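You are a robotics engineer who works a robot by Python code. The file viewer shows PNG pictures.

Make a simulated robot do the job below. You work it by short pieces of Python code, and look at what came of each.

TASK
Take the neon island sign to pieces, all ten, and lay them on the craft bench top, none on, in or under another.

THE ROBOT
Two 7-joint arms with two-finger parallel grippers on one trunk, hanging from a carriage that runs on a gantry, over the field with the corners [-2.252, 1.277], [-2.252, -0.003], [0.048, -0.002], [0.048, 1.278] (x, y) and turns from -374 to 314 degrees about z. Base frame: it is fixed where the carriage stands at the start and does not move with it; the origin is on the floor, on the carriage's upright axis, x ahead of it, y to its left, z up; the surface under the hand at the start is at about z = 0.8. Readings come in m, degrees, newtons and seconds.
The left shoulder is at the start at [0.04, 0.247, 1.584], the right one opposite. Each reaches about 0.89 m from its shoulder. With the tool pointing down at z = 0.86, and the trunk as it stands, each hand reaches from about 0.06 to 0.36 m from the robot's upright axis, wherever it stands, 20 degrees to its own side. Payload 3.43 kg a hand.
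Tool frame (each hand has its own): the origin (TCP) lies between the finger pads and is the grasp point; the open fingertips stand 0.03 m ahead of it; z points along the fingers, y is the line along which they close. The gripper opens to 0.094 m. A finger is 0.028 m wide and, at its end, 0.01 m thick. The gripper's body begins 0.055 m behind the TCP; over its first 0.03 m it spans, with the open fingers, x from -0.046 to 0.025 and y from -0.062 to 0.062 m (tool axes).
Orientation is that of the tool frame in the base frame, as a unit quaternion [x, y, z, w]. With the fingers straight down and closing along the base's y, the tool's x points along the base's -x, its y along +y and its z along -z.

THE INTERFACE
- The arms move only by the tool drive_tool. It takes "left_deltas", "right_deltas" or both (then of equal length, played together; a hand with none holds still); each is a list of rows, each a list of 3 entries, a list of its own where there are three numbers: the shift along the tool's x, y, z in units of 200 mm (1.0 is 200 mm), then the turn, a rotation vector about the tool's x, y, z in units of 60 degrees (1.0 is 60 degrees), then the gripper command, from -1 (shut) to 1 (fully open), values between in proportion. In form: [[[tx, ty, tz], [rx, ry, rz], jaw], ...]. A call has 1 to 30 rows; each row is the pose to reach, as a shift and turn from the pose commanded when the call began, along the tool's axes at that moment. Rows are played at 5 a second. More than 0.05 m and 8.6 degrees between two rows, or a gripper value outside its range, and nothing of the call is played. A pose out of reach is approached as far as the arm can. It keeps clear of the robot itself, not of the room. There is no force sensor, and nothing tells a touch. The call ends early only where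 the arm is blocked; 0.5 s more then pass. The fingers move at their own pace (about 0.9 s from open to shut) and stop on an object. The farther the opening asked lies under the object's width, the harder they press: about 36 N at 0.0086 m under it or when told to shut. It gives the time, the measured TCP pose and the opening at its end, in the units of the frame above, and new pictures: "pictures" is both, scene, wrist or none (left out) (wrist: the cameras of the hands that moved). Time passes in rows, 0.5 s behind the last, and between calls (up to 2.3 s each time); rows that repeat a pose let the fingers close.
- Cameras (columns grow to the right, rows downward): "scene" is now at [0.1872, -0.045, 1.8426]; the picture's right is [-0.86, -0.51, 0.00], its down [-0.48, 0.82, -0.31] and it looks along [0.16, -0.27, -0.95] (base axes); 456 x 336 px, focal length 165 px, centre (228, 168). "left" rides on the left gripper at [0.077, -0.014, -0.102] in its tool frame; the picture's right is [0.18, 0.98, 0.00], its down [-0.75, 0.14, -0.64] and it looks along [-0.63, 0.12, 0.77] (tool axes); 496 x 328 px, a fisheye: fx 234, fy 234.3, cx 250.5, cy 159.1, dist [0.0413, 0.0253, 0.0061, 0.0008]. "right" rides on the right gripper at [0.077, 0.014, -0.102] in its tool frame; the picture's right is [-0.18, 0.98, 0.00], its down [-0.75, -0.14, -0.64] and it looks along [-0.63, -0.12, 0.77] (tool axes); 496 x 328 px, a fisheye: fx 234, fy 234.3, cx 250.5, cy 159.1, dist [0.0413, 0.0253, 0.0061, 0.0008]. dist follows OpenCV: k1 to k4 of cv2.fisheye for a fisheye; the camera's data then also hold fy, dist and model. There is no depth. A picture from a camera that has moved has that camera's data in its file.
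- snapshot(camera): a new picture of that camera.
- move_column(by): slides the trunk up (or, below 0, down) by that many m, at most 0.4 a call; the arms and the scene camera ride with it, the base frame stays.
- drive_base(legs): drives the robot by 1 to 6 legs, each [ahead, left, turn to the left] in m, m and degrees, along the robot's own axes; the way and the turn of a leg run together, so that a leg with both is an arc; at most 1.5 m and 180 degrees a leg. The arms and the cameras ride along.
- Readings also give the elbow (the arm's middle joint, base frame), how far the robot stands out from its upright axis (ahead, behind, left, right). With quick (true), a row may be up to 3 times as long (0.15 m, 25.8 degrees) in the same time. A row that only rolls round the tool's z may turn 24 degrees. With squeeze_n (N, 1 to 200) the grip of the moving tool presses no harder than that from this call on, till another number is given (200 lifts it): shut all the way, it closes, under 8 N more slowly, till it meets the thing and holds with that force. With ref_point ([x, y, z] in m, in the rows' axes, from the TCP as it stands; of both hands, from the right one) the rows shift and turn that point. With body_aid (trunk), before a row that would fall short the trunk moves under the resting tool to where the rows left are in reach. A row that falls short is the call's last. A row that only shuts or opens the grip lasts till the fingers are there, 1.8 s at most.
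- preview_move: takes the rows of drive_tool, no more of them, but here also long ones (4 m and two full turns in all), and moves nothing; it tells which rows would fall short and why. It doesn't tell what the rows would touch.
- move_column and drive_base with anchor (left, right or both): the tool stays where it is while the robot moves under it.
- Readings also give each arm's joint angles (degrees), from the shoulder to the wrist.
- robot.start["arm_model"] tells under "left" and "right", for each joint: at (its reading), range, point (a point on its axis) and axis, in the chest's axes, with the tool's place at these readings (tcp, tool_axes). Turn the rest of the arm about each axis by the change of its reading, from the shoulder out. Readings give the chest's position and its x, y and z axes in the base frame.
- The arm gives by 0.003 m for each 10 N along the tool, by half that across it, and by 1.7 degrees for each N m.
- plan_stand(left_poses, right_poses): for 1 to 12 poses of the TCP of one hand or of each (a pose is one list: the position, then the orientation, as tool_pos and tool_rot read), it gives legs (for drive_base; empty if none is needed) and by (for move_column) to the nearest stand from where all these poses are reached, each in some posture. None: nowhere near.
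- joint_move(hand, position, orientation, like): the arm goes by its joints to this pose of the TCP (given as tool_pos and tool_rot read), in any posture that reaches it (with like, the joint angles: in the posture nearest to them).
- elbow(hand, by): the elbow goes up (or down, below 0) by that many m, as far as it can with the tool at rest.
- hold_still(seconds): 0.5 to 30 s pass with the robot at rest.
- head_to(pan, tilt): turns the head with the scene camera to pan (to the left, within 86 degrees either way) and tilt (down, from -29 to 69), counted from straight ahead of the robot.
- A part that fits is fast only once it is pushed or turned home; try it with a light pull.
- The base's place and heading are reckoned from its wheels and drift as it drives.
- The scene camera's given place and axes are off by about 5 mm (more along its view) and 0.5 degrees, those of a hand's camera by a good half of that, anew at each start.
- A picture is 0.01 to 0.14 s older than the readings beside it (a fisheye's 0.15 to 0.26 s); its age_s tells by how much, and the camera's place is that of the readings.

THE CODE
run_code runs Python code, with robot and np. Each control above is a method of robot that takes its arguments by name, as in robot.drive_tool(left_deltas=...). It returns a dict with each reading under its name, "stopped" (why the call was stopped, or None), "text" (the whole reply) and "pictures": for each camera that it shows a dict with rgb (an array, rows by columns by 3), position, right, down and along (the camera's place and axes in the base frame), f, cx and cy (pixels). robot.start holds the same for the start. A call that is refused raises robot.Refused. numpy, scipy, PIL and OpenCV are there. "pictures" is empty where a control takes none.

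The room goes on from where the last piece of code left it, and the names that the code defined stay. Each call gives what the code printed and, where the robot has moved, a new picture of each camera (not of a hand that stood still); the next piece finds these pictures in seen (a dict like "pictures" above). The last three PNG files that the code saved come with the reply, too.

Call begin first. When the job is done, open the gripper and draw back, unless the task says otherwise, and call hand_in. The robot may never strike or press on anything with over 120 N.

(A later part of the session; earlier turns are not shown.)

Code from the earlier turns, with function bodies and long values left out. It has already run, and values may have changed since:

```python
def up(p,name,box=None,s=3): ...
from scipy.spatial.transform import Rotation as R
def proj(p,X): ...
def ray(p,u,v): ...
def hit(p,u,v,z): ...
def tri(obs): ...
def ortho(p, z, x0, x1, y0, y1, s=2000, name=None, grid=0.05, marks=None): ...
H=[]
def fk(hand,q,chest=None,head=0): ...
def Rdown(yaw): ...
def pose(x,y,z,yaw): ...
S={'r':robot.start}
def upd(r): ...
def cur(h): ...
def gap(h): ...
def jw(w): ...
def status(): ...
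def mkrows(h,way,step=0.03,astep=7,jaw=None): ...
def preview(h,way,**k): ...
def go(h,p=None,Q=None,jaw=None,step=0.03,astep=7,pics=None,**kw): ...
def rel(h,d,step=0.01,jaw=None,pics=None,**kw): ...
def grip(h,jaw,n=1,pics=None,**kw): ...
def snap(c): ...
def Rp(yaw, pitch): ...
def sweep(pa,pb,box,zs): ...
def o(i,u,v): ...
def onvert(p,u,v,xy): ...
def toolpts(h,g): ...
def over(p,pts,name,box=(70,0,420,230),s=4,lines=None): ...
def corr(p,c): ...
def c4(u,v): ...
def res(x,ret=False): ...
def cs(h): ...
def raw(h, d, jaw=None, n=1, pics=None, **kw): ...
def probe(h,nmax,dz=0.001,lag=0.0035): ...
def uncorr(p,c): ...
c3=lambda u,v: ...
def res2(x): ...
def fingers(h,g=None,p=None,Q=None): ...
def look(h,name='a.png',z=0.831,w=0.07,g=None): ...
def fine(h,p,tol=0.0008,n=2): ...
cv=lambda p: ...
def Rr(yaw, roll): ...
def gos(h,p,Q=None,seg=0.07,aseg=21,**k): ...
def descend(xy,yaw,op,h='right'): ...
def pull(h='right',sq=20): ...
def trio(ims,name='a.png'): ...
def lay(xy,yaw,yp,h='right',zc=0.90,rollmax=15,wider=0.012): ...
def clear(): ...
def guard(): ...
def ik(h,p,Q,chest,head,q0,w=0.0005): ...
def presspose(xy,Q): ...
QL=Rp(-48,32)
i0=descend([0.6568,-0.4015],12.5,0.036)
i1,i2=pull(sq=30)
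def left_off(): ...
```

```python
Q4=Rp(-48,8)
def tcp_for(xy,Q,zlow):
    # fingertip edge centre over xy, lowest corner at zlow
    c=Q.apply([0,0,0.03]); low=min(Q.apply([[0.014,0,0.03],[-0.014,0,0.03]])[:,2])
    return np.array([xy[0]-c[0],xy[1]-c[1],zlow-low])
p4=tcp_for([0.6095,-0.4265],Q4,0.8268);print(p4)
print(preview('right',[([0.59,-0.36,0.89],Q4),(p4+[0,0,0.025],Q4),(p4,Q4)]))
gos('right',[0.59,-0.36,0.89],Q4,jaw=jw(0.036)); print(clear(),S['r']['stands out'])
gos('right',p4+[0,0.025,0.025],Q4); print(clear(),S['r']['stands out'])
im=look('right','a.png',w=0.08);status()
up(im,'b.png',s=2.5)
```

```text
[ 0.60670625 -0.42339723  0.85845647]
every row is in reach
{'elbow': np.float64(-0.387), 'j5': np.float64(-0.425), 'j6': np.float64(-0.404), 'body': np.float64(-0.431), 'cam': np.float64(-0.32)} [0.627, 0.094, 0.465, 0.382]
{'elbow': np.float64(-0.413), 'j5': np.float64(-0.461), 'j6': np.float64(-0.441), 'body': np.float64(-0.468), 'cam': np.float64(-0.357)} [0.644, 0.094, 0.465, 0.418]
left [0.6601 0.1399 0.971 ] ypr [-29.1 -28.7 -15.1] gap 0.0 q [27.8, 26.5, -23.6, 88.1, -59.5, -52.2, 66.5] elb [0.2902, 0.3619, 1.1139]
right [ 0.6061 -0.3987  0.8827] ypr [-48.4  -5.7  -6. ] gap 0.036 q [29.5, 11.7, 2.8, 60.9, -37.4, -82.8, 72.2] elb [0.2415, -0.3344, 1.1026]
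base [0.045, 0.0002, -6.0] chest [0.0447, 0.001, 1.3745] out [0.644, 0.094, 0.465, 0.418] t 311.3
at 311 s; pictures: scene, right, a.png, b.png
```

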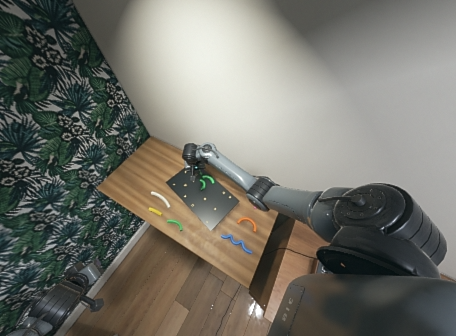

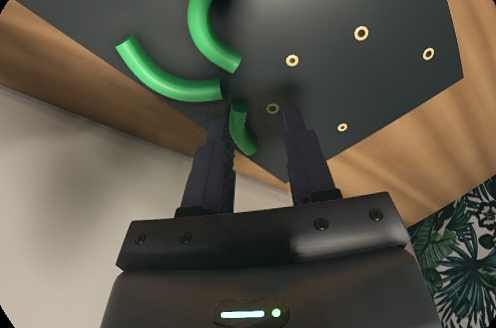

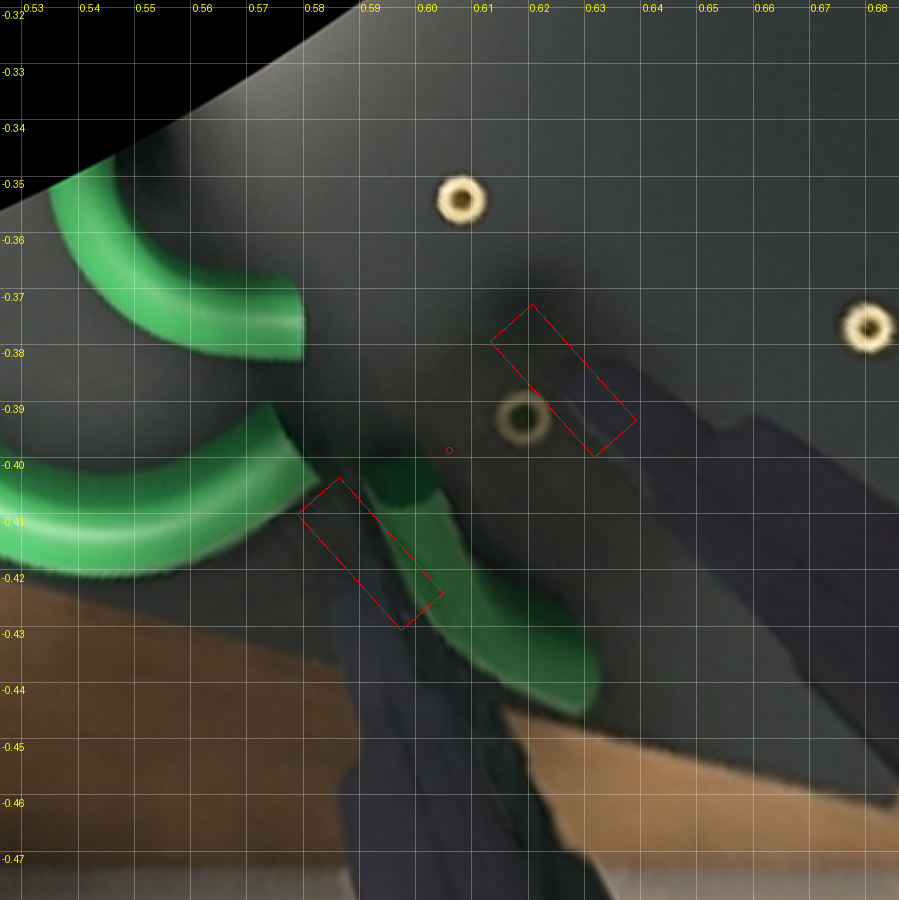

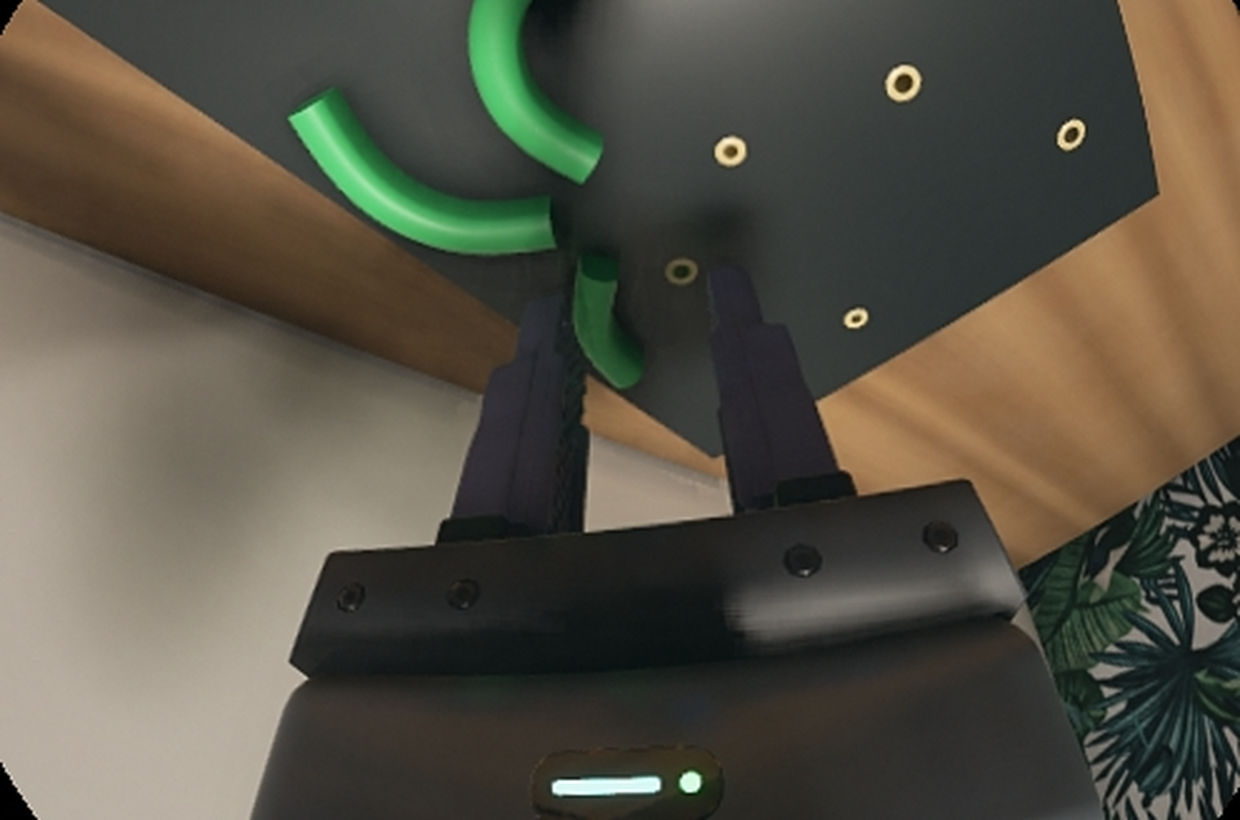

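```python
def guard():
    c=clear()
    if min(c.values())<-0.499: raise RuntimeError('near wall %s'%c)
def left_on(xy):
    pl=presspose(xy,QL)
    t=preview('left',[([0.62,-0.05,0.93],QL),(pl+[0,0,0.04],QL),(pl-[0,0,0.006],QL)],step=0.04); print(t)
    assert t.startswith('every')
    gos('left',[0.62,-0.05,0.93],QL,seg=0.15)
    gos('left',pl+[0,0,0.04],QL,seg=0.15)
    gos('left',pl+[0,0,0.006],QL,step=0.01)
    print(probe('left',12,dz=0.0015,lag=0.005)[-3:])
left_on([0.515,-0.275])
Q4=Rp(-47,8)
p4=tcp_for([0.6104,-0.425],Q4,0.8266)
gos('right',p4+[0,0,0.02],Q4,step=0.01,jaw=jw(0.033)); print(fine('right',p4+[0,0,0.02],n=1),clear(),S['r']['stands out'])
go('right',p4+[0,0,0.0015],Q4,step=0.007); print(fine('right',p4),clear())
i0=cs('right'); up(i0,'a.png',(130,20,380,220),4);status()
```

```text
every row is in reach
[(0.8555, 0.8584), (0.854, 0.8584), (0.8525, 0.8584)]
[-0.0001 -0.0002 -0.0005] {'elbow': np.float64(-0.425), 'j5': np.float64(-0.482), 'j6': np.float64(-0.464), 'body': np.float64(-0.492), 'cam': np.float64(-0.381)} [0.648, 0.094, 0.316, 0.438]
[ 0.0005 -0.0011 -0.0019] {'elbow': np.float64(-0.429), 'j5': np.float64(-0.481), 'j6': np.float64(-0.465), 'body': np.float64(-0.493), 'cam': np.float64(-0.382)}
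left [ 0.5133 -0.2718  0.8584] ypr [-52.9 -21.3 -25. ] gap 0.0 q [36.2, -13.5, -66.4, 50.3, -17.9, -45.9, 45.4] elb [0.2976, 0.1165, 1.123]
right [ 0.6081 -0.423   0.8564] ypr [-46.9  -5.4  -6. ] gap 0.033 q [31.6, 14.6, 0.0, 52.9, -34.9, -76.4, 68.3] elb [0.2473, -0.3499, 1.1126]
base [0.045, 0.0002, -6.0] chest [0.045, 0.0011, 1.3748] out [0.647, 0.094, 0.315, 0.438] t 325.0
at 325 s; pictures: scene, right, left, a.png
```

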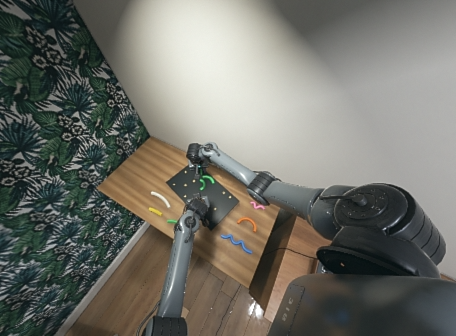

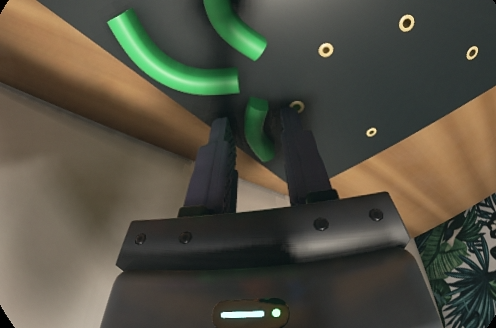

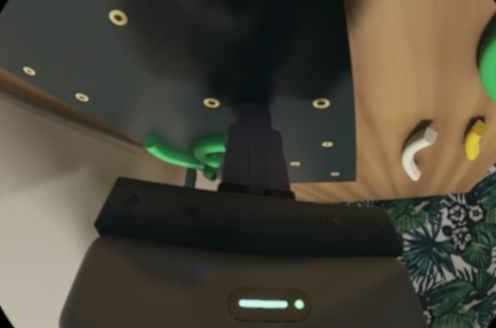

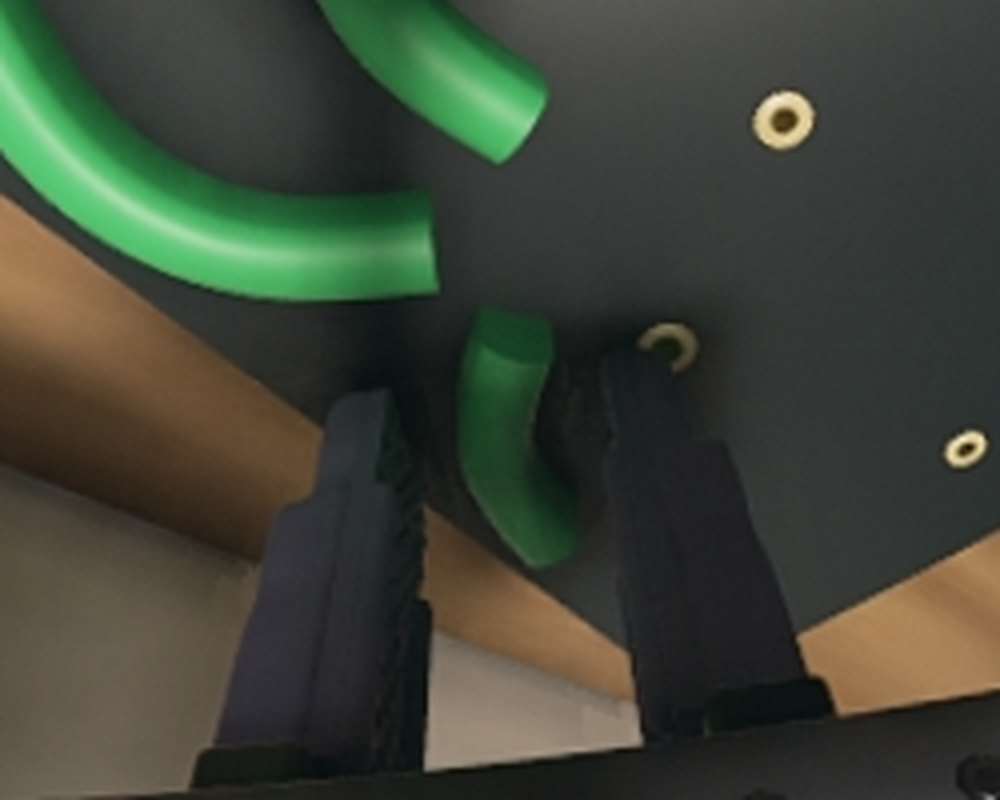

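```python
raw('right',[0,0,0.001])
i1,i2=pull(sq=30); print(cur('left')[0],clear())
trio([i1,i2])
```

```text
grip 0.0143 [ 0.6084 -0.4217  0.8578]
  lift 4 4.5 0.0143
  lift 8 9.5 0.0142
  lift 12 12.4 0.0142
  lift 16 17.1 0.0142
[ 0.5133 -0.2718  0.8584] {'elbow': np.float64(-0.426), 'j5': np.float64(-0.483), 'j6': np.float64(-0.466), 'body': np.float64(-0.493), 'cam': np.float64(-0.382)}
at 330 s; pictures: scene, right, a.png
```

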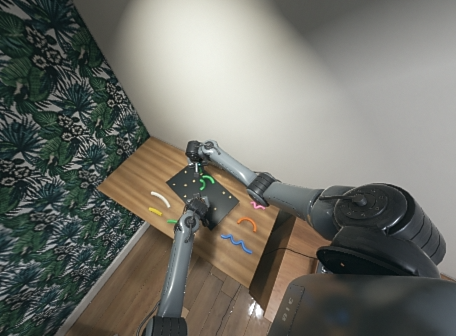

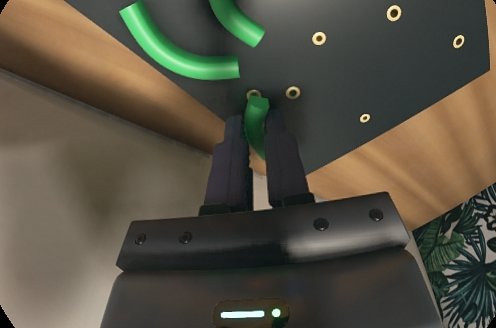

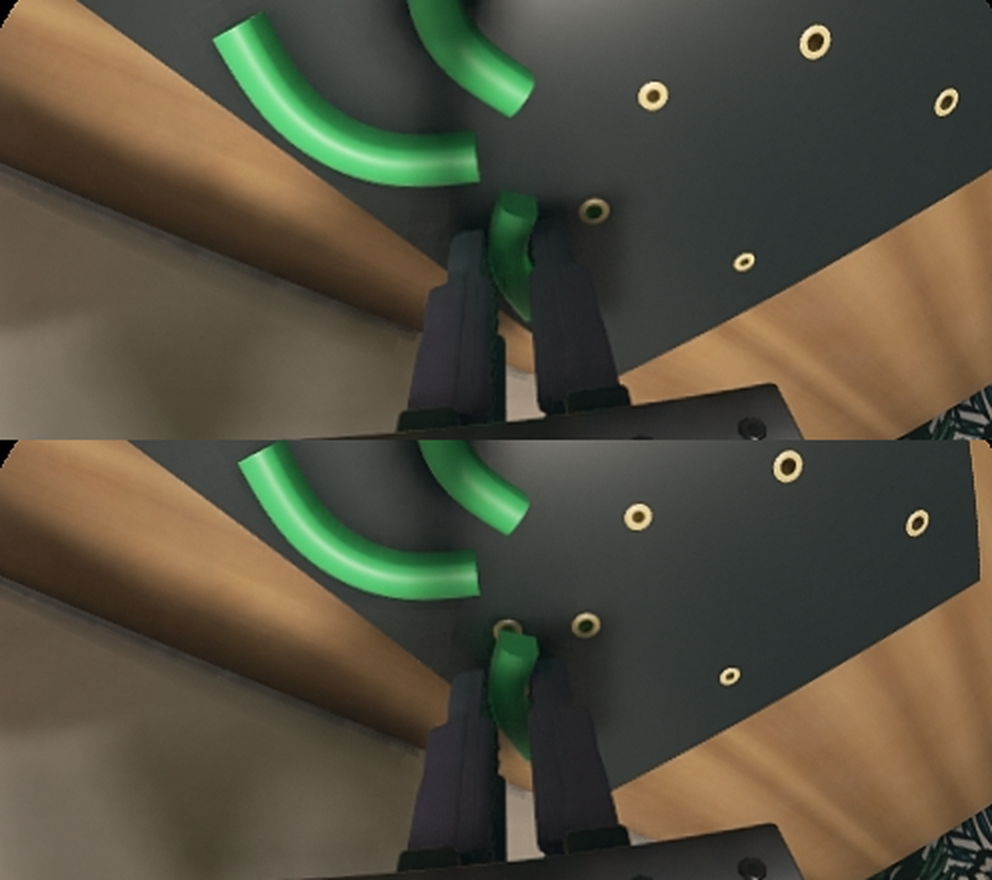

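```python
raw('right',[0,0,0.018],n=3); gos('right',[0.61,-0.39,0.895]); print(gap('right'))
left_off()
PIT=0
def Rr(yaw,roll):
    return R.from_euler('z',yaw,degrees=True)*R.from_euler('x',roll,degrees=True)*R.from_euler('y',-PIT,degrees=True)*R.from_quat([0,1,0,0])
PIT=8
print(preview('right',[([0.452,-0.132,0.895],Rr(0,0)),([0.452,-0.132,0.835],Rr(0,15))]))
status()
```

```text
0.0142
every row is in reach
left [0.6614 0.1395 0.9082] ypr [-28.8 -28.7 -15. ] gap 0.0 q [25.8, 27.0, -29.8, 81.5, -45.1, -46.9, 56.8] elb [0.2812, 0.3677, 1.1093]
right [ 0.6101 -0.3912  0.8957] ypr [-47.   -5.4  -6. ] gap 0.0142 q [29.9, 10.5, 3.4, 62.3, -37.5, -85.4, 70.7] elb [0.2417, -0.3308, 1.1013]
base [0.045, 0.0002, -6.0] chest [0.0446, 0.0019, 1.3746] out [0.647, 0.094, 0.467, 0.409] t 339.3
at 339 s; pictures: scene, right, left
```

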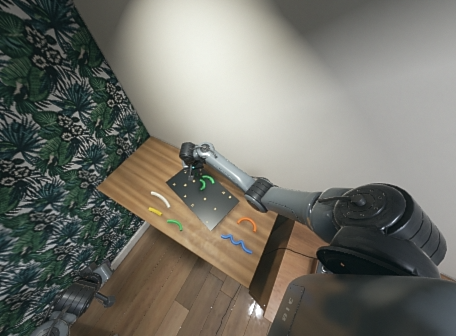

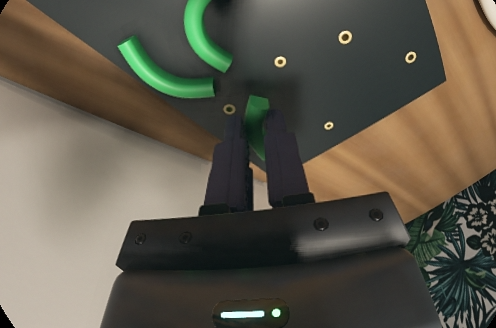

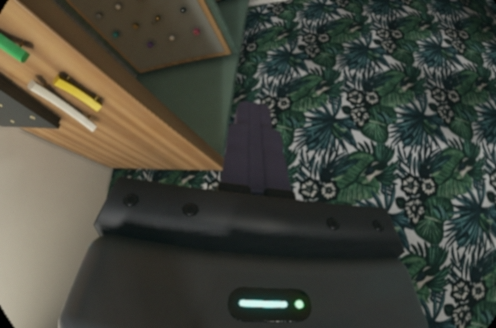

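```python
ims=lay([0.449,-0.128],0,0.004,zc=0.895); trio(ims); PIT=0
gos('right',[0.53,-0.33,0.888],Rdown(-30),jaw=jw(0.05))
gos('right',[0.549,-0.365,0.882],Rdown(-55))
im=look('right','b.png',w=0.08);status();print(clear())
```

```text
roll 15.0 expect 0.8391
[(0.8417, 0.8421), (0.8407, 0.8419), (0.8397, 0.8408), (0.8387, 0.8407), (0.8377, 0.8407)]
Traceback (most recent call last):
  File "code58", line 3, in <module>
    gos('right',[0.53,-0.33,0.888],Rdown(-30),jaw=jw(0.05))
    ~~~^^^^^^^^^^^^^^^^^^^^^^^^^^^^^^^^^^^^^^^^^^^^^^^^^^^^
  File "code24", line 11, in gos
    r=go(h,p0+(p-p0)*i/n,Q0*R.from_rotvec(rv*i/n),**k); guard()
                                                        ~~~~~^^
  File "code55", line 4, in guard
    if min(c.values())<-0.499: raise RuntimeError('near wall %s'%c)
                               ^^^^^^^^^^^^^^^^^^^^^^^^^^^^^^^^^^^^
RuntimeError: near wall {'elbow': np.float64(-0.514), 'j5': np.float64(-0.305), 'j6': np.float64(-0.286), 'body': np.float64(-0.299), 'cam': np.float64(-0.229)}
at 358 s; pictures: scene, right, a.png
```

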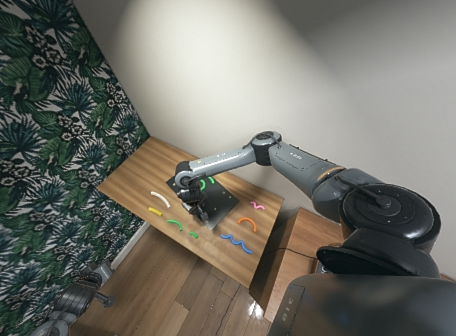

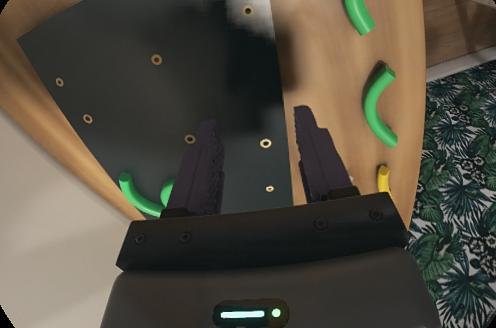

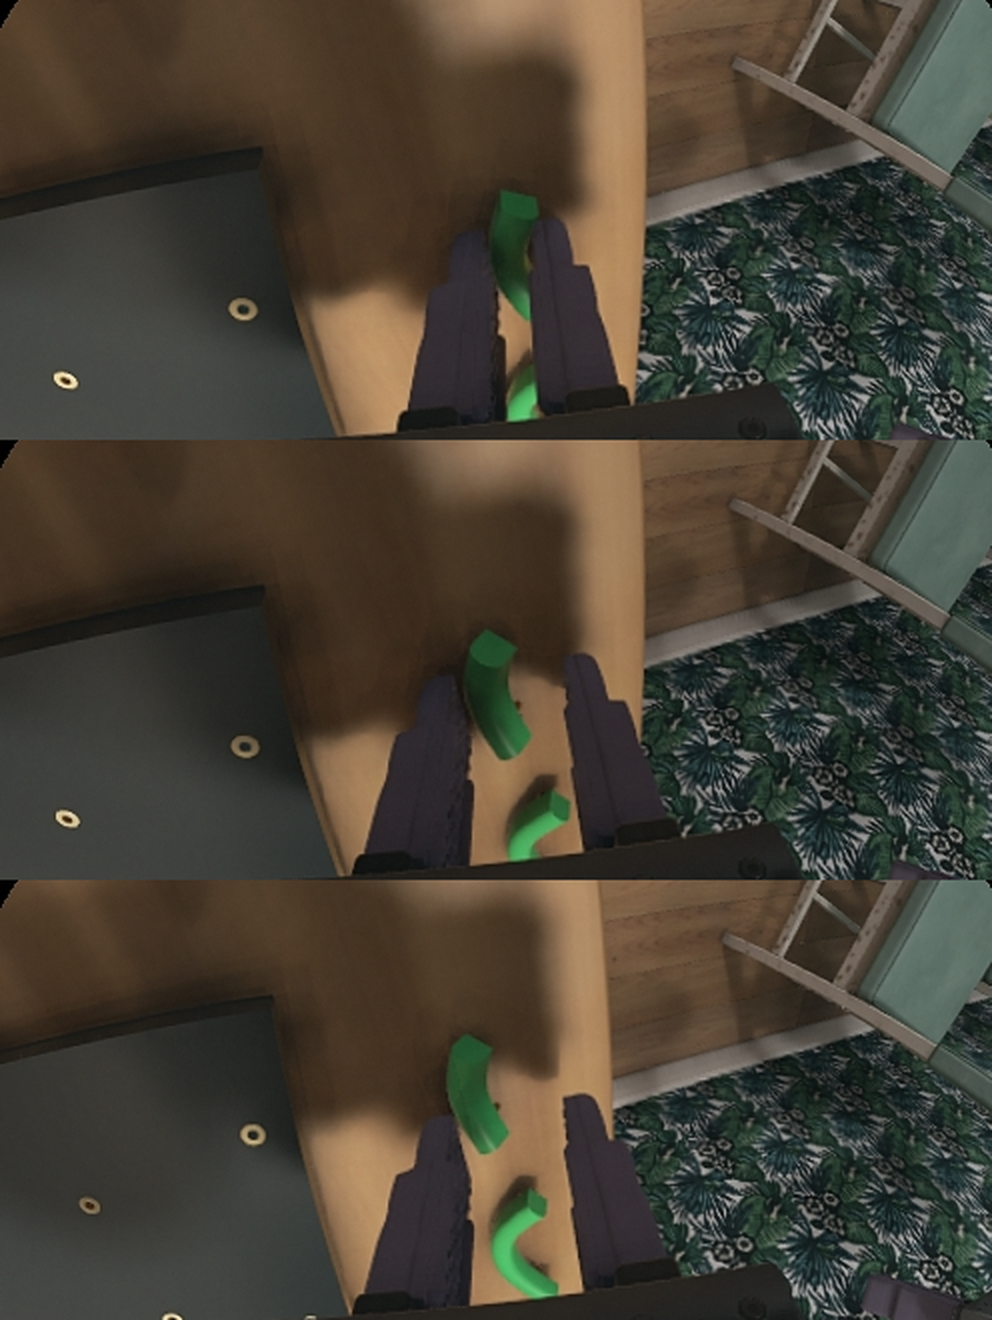

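```python
print(S['r']['text']);print(clear())
e=np.array(S['r']['right_elbow']); hd=np.radians(-6); rt=np.array([np.sin(hd),-np.cos(hd)])
print('elbow centre out to the right',(e[:2]-[0.045,0])@rt)
up(snap('scene'),'a.png',(130,90,380,280),4)
```

```text
clock: 358.2
left_tool_pos: [0.661, 0.1409, 0.9097]
left_tool_rot: [0.208, 0.938, -0.061, 0.269]
left_finger_gap: 0.0
left_joint angles: [25.8, 27.0, -29.7, 81.8, -45.3, -47.1, 57.0]
left_elbow: [0.2811, 0.364, 1.1079]
right_tool_pos: [0.491, -0.2282, 0.8922]
right_tool_rot: [0.131, 0.991, -0.001, 0.035]
right_finger_gap: 0.0504
right_joint angles: [56.4, 34.5, -79.4, 87.9, -76.1, -29.8, 146.1]
right_elbow: [0.2911, -0.4368, 1.2122]
right joints allow a turn about the tool's z of: [30.0, -340.0]
trunk travel left (down, up): [-0.528, 0.253]
robot x, y, heading: [0.045, 0.0002, -6.0]
stands out: [0.628, 0.094, 0.467, 0.489]
chest position: [0.0442, 0.0019, 1.3733]
chest axes: [[0.9949, -0.1008, -0.0001], [0.1008, 0.9949, 0.0001], [0.0001, -0.0001, 1.0]]
head pan, tilt: [-54.9, 58.0]
{'elbow': np.float64(-0.514), 'j5': np.float64(-0.305), 'j6': np.float64(-0.286), 'body': np.float64(-0.299), 'cam': np.float64(-0.229)}
elbow centre out to the right 0.40868270908669224
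at 358 s; pictures: a.png
```

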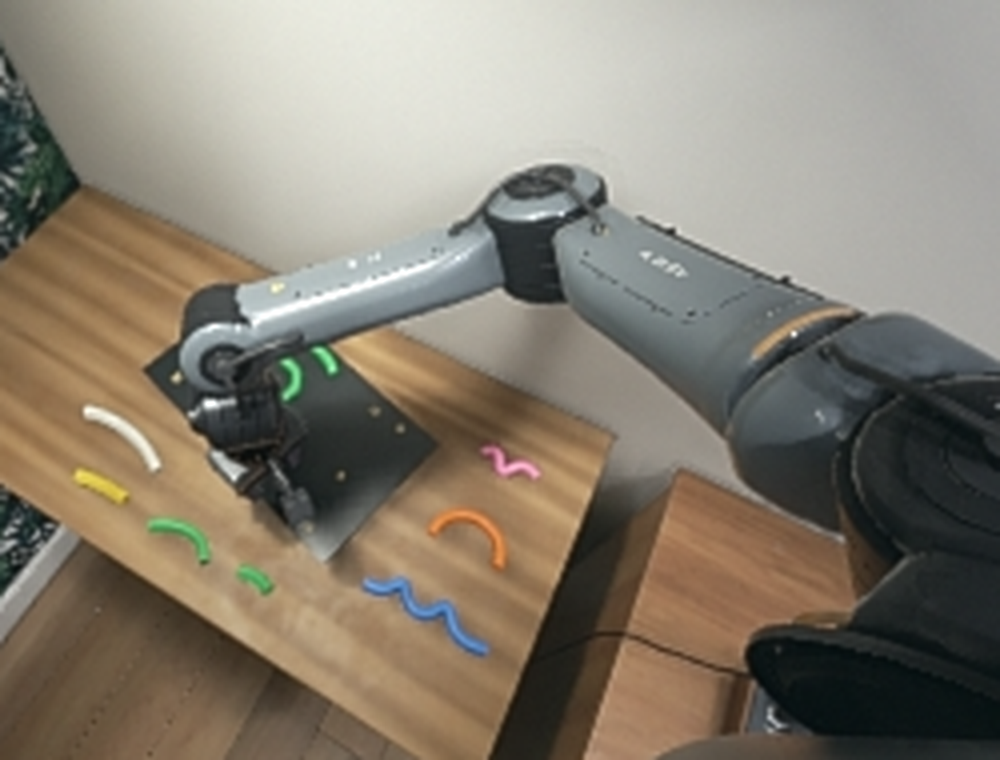

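```python
for u,v,z in [(22/2,(1262-672)/2,0.85),(130/2,(1255-672)/2,0.85),(225/2,(1235-672)/2,0.85),(270/2,(1310-672)/2,0.85)]:
    print(hit(H[2],u,v,z).round(2))
upd(robot.drive_base(legs=[[0,0,26]]))
status();print(clear())
```

```text
[0.69 1.43 0.85]
[0.77 1.13 0.85]
[0.87 0.89 0.85]
[0.72 0.61 0.85]
left [0.5369 0.3964 0.9092] ypr [  1.1 -31.9   0.4] gap 0.0 q [25.8, 27.0, -29.7, 81.8, -45.3, -47.1, 57.0] elb [0.0984, 0.4335, 1.1088]
right [ 0.5455 -0.0092  0.8933] ypr [11.2 -3.8  1.1] gap 0.0504 q [56.4, 34.6, -79.5, 88.0, -76.1, -29.9, 146.1] elb [0.4598, -0.2855, 1.216]
base [0.0474, -0.0019, 20.4] chest [0.0443, 0.002, 1.3733] out [0.628, 0.094, 0.467, 0.489] t 360.2
{'elbow': np.float64(-0.359), 'j5': np.float64(-0.077), 'j6': np.float64(-0.071), 'body': np.float64(-0.076), 'cam': np.float64(-0.047)}
at 360 s; pictures: scene, right, left
```

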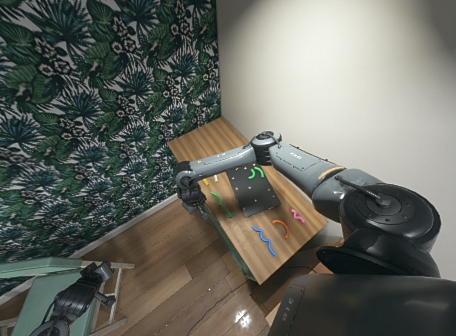

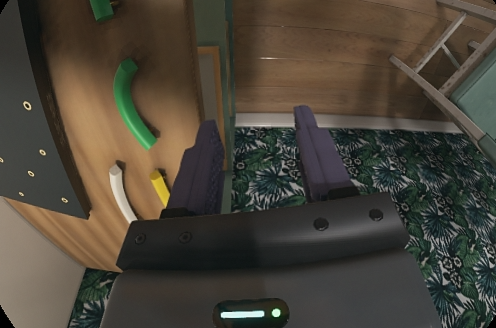

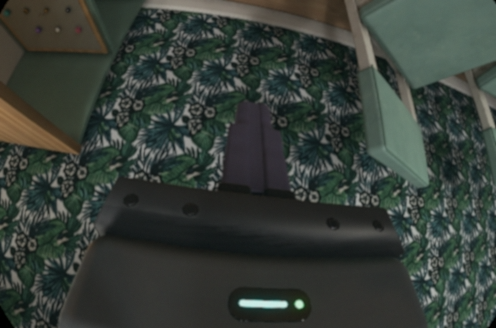

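```python
upd(robot.move_column(by=0.11))
ch=np.array(S['r']['chest position']);hd=S['r']['robot x, y, heading'][2];qa=np.array(S['r']['right_joint angles'])
for qb in ([25,3,8,70,-15,-85,20],[22,3,5,72,-25,-88,40],[30,5,0,65,-30,-85,50]):
    fs=[fk('right',qa+(np.array(qb)-qa)*t,ch,hd) for t in np.linspace(0,1,7)]
    print(qb,np.round([f[1] for f in fs],2).tolist(),np.round(fs[-1][2][:,2],2),'elbow y',np.round([f[0][3][1] for f in fs],2))
status()
```

```text
[25, 3, 8, 70, -15, -85, 20] [[0.54, -0.01, 1.0], [0.6, 0.08, 1.05], [0.66, 0.13, 1.1], [0.71, 0.12, 1.13], [0.75, 0.07, 1.12], [0.76, 0.0, 1.08], [0.71, -0.07, 1.01]] [ 0.16  0.07 -0.98] elbow y [-0.29 -0.26 -0.24 -0.22 -0.2  -0.19 -0.18]
[22, 3, 5, 72, -25, -88, 40] [[0.54, -0.01, 1.0], [0.59, 0.08, 1.04], [0.64, 0.12, 1.08], [0.69, 0.12, 1.1], [0.72, 0.08, 1.09], [0.72, 0.01, 1.05], [0.67, -0.05, 0.99]] [ 0.1   0.03 -0.99] elbow y [-0.29 -0.26 -0.24 -0.22 -0.21 -0.19 -0.18]
[30, 5, 0, 65, -30, -85, 50] [[0.54, -0.01, 1.0], [0.6, 0.07, 1.04], [0.65, 0.11, 1.08], [0.7, 0.11, 1.11], [0.74, 0.08, 1.1], [0.74, 0.03, 1.07], [0.71, -0.03, 1.02]] [ 0.17  0.02 -0.99] elbow y [-0.29 -0.26 -0.24 -0.22 -0.2  -0.19 -0.17]
left [0.5371 0.3964 1.0186] ypr [  1.1 -31.9   0.4] gap 0.0 q [25.7, 27.0, -29.7, 81.8, -45.2, -47.2, 56.9] elb [0.0988, 0.4348, 1.2206]
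right [ 0.5461 -0.0091  1.0018] ypr [10.9 -3.8  1.1] gap 0.0504 q [56.2, 34.6, -79.4, 87.9, -76.1, -30.0, 146.0] elb [0.4601, -0.287, 1.3249]
base [0.0474, -0.002, 20.4] chest [0.0433, 0.0013, 1.4846] out [0.627, 0.094, 0.467, 0.49] t 362.1
at 362 s; pictures: scene, right, left
```

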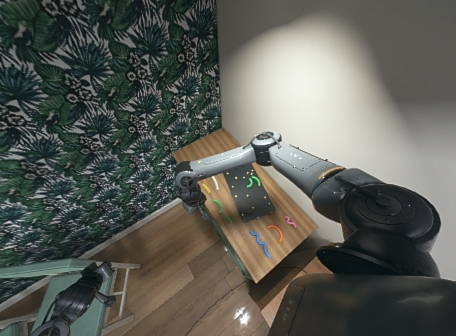

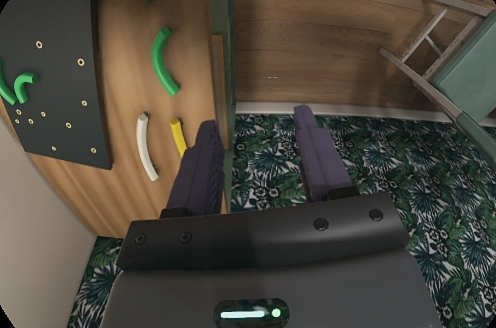

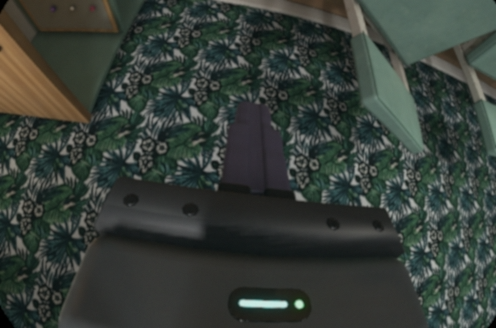

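```python
qb=[25,3,8,70,-8,-85,20]
_,tcp,T=fk('right',qb,ch,hd)
r=upd(robot.joint_move(hand='right',position=list(map(float,tcp)),orientation=list(map(float,R.from_matrix(T).as_quat())),like=qb))
status();print(clear())
gos('right',[0.68,-0.03,1.0],Rdown(-5))
upd(robot.move_column(by=-0.09))
status();print(clear())
```

```text
left [0.5372 0.3968 1.0201] ypr [  1.2 -32.    0.6] gap 0.0 q [25.7, 27.0, -29.7, 81.7, -45.2, -47.1, 56.9] elb [0.0988, 0.4348, 1.2206]
right [ 0.7173 -0.0791  1.0054] ypr [ 0.4 -9.7  3.4] gap 0.0504 q [24.8, 3.0, 7.7, 70.3, -8.7, -85.0, 20.5] elb [0.334, -0.1802, 1.192]
base [0.0474, -0.002, 20.4] chest [0.0435, 0.0013, 1.4845] out [0.64, 0.094, 0.467, 0.363] t 365.3
{'elbow': np.float64(-0.252), 'j5': np.float64(-0.167), 'j6': np.float64(-0.149), 'body': np.float64(-0.146), 'cam': np.float64(-0.106)}
left [0.5384 0.3967 0.9293] ypr [  1.2 -32.    0.6] gap 0.0 q [25.8, 27.0, -29.6, 82.0, -45.5, -47.3, 57.1] elb [0.0963, 0.4323, 1.1289]
right [ 0.6797 -0.0312  0.9103] ypr [-5.3  0.1  0. ] gap 0.0504 q [27.4, 0.2, 0.4, 66.6, 0.4, -94.1, 24.8] elb [0.3434, -0.1535, 1.1073]
base [0.0475, -0.0019, 20.4] chest [0.0454, 0.0007, 1.3948] out [0.634, 0.094, 0.467, 0.304] t 368.1
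{'elbow': np.float64(-0.228), 'j5': np.float64(-0.106), 'j6': np.float64(-0.09), 'body': np.float64(-0.097), 'cam': np.float64(-0.045)}
at 368 s; pictures: scene, right, left
```

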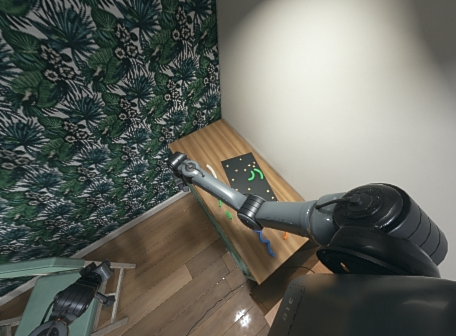

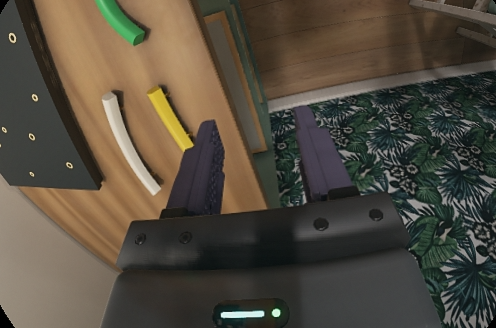

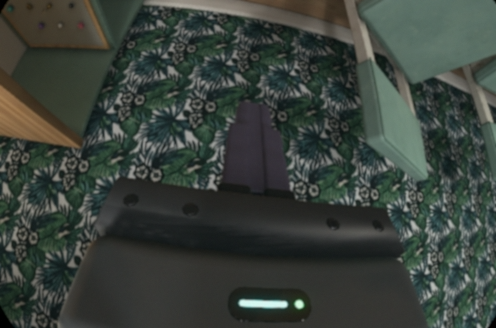

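```python
def guard():
    c=clear(); q=S['r']['right_joint angles']
    if min(c.values())<-0.499 or c['elbow']<-0.46: raise RuntimeError('near wall %s'%c)
    if q[4]<-68 or q[2]<-35: raise RuntimeError('posture drifting %s'%q)
upd(robot.drive_base(legs=[[0,0,-26.4]]))
gos('right',[0.549,-0.365,0.884],Rdown(-52),jaw=jw(0.045),seg=0.04)
im=look('right','b.png',w=0.08);status();print(clear())
```

```text
left [0.6617 0.138  0.9288] ypr [-29.1 -28.6 -15. ] gap 0.0 q [25.8, 27.0, -29.6, 81.9, -45.4, -47.2, 57.1] elb [0.2826, 0.3636, 1.1253]
right [ 0.5483 -0.3646  0.8829] ypr [-52.1  -0.2  -0.4] gap 0.0453 q [19.0, 2.4, 5.2, 74.1, 8.1, -93.1, 32.3] elb [0.1952, -0.2809, 1.085]
base [0.0423, -0.0012, -5.9] chest [0.0454, 0.0006, 1.3948] out [0.628, 0.094, 0.467, 0.362] t 372.6
{'elbow': np.float64(-0.355), 'j5': np.float64(-0.387), 'j6': np.float64(-0.423), 'body': np.float64(-0.439), 'cam': np.float64(-0.33)}
at 373 s; pictures: scene, right, left, b.png
```

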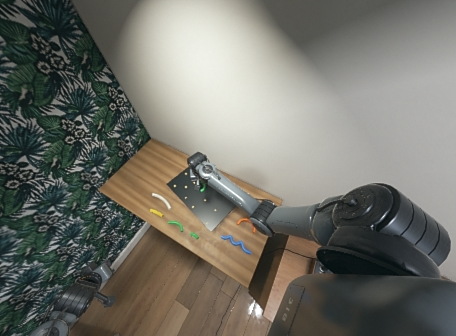

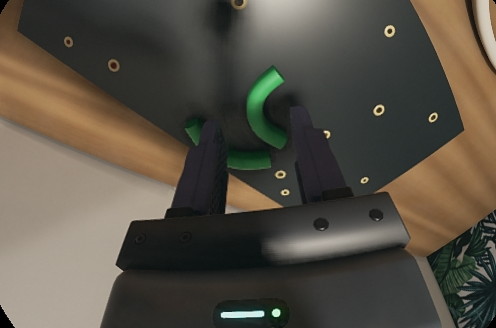

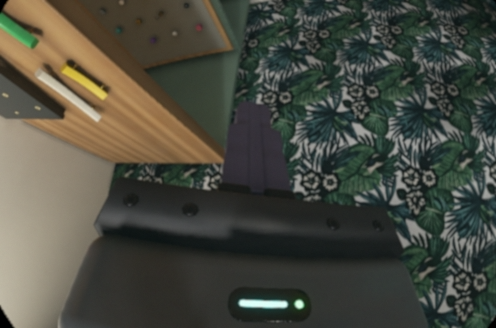

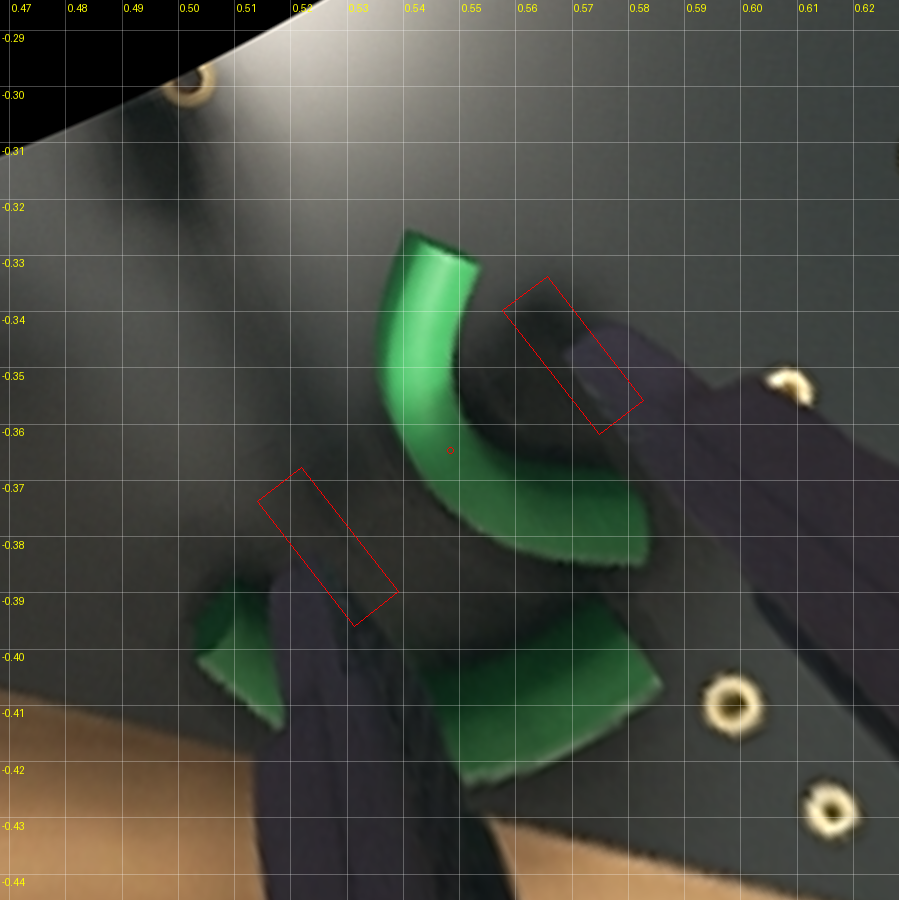

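```python
i0=descend([0.550,-0.3635],-55,0.038)
grip('right',-1,squeeze_n=28); z0=cur('right')[0][2]; print(gap('right'),cur('right')[0]); i1=cs('right')
for k in (1,2,3):
    raw('right',[0,0,0.003],n=2); print(3*k,round((cur('right')[0][2]-z0)*1000,1),gap('right'))
i2=cs('right'); trio([i1,i2])
a=ortho(i1,0.825,0.38,0.74,-0.48,-0.22,2400,grid=0);b=ortho(i2,0.825,0.38,0.74,-0.48,-0.22,2400,grid=0)
up(a//2+b//2,'b.png',s=1.3)
```

```text
at [-0.0001 -0.001  -0.0002] 0.0383
0.0172 [ 0.5495 -0.3646  0.8568]
3 0.4 0.0167
6 3.1 0.0156
9 4.9 0.0156
at 380 s; pictures: scene, right, a.png, b.png
```

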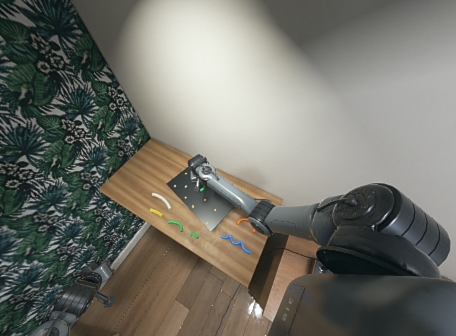

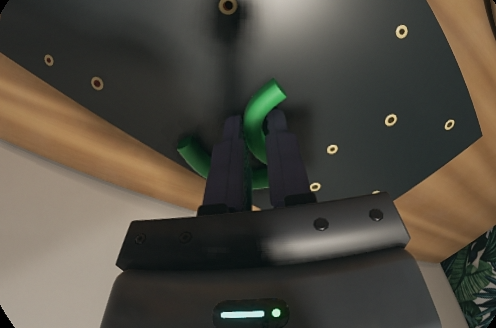

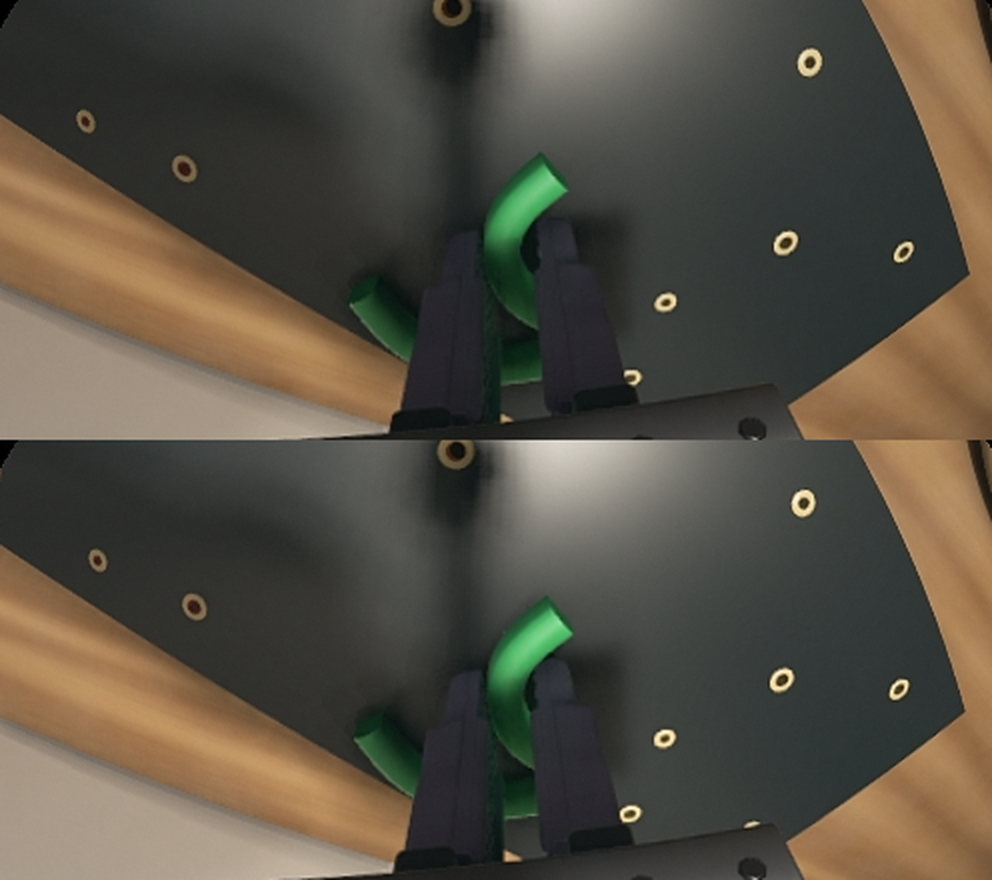

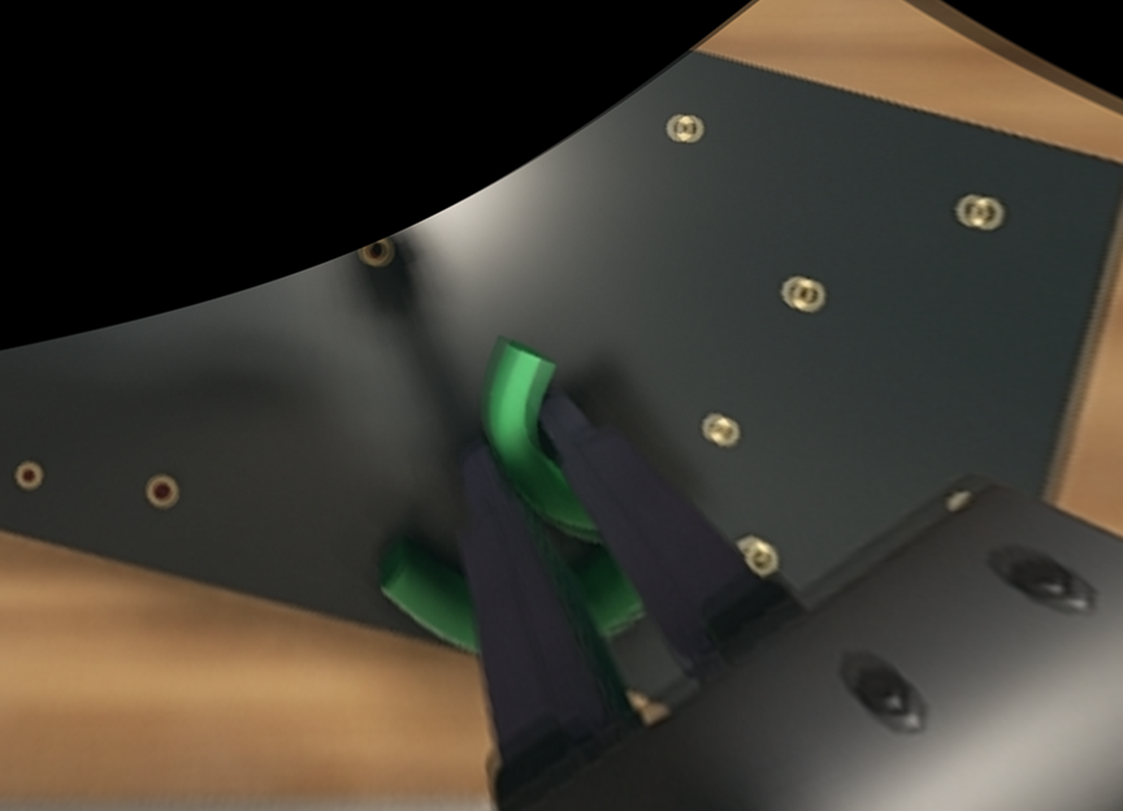

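```python
raw('right',[0,0,-0.006],n=5); print(cur('right')[0])
grip('right',jw(0.038)); print(fine('right',[0.550,-0.3635,0.858]))
QL=Rp(-55,32)
pl=presspose([0.455,-0.262],QL)
print(preview('left',[([0.56,-0.03,0.94],QL),(pl+[-0.01,0.04,0.04],QL),(pl-[0,0,0.006],QL)],step=0.04))
i3=cs('right'); trio([i0,i3]); status()
```

```text
[ 0.5501 -0.3659  0.8633]
[-0.0003  0.001   0.001 ]
every row is in reach
left [0.6616 0.1391 0.9292] ypr [-29.1 -28.5 -15. ] gap 0.0 q [25.8, 27.0, -29.6, 81.9, -45.4, -47.2, 57.1] elb [0.2841, 0.3666, 1.1267]
right [ 0.5497 -0.3625  0.859 ] ypr [-55.   -0.2   0. ] gap 0.0375 q [19.9, 1.9, 5.8, 69.1, 9.3, -89.0, 33.7] elb [0.201, -0.2789, 1.0867]
base [0.0423, -0.0012, -5.9] chest [0.0439, 0.0012, 1.3936] out [0.628, 0.094, 0.467, 0.361] t 383.4
at 383 s; pictures: scene, right, a.png
```

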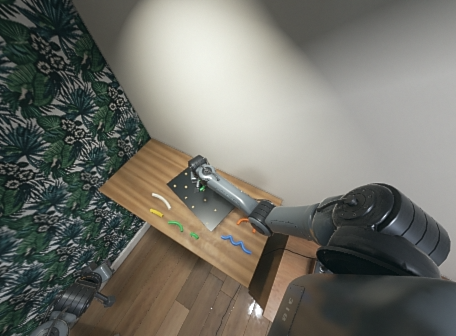

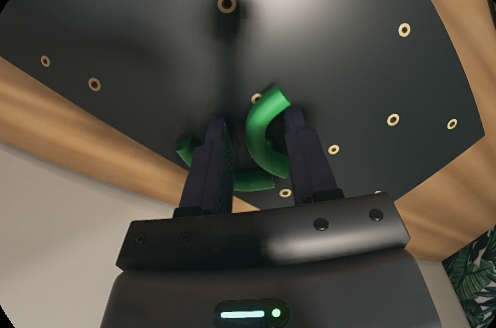

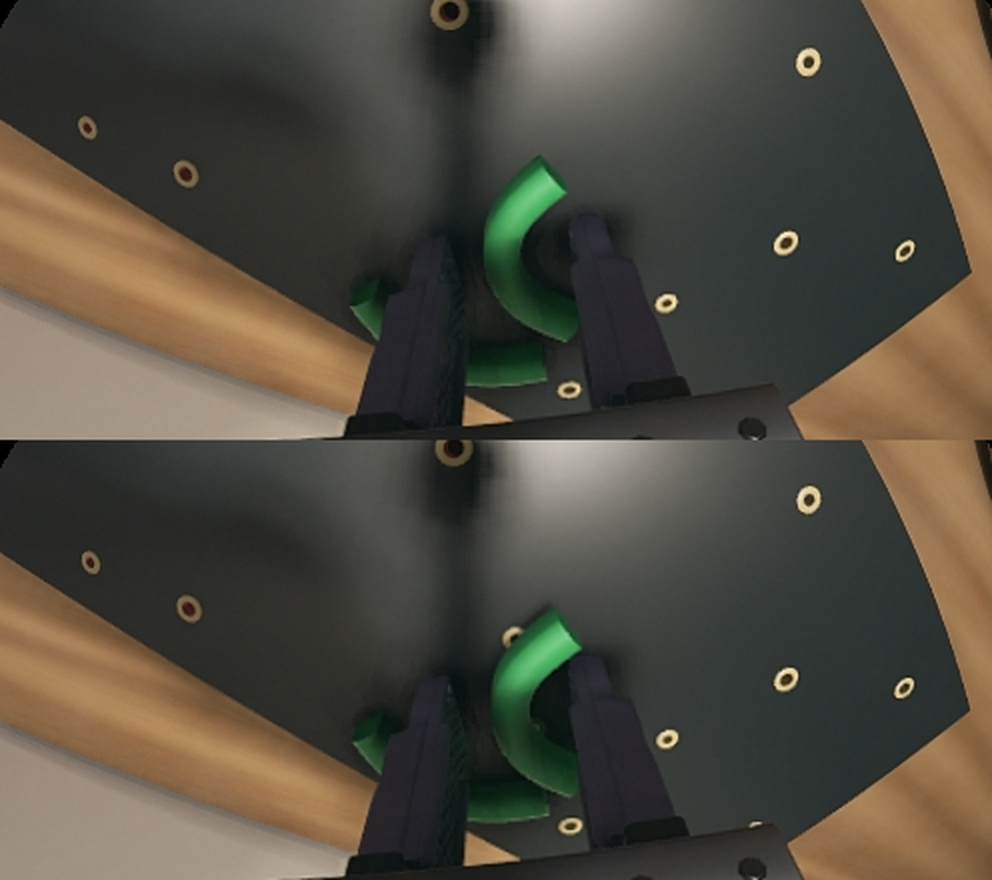

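```python
im=look('right','b.png',w=0.05,z=0.834); up(im,'a.png',(170,50,350,210),6); print(cur('right')[0])
```

```text
[ 0.5497 -0.3625  0.859 ]
at 383 s; pictures: b.png, a.png
```

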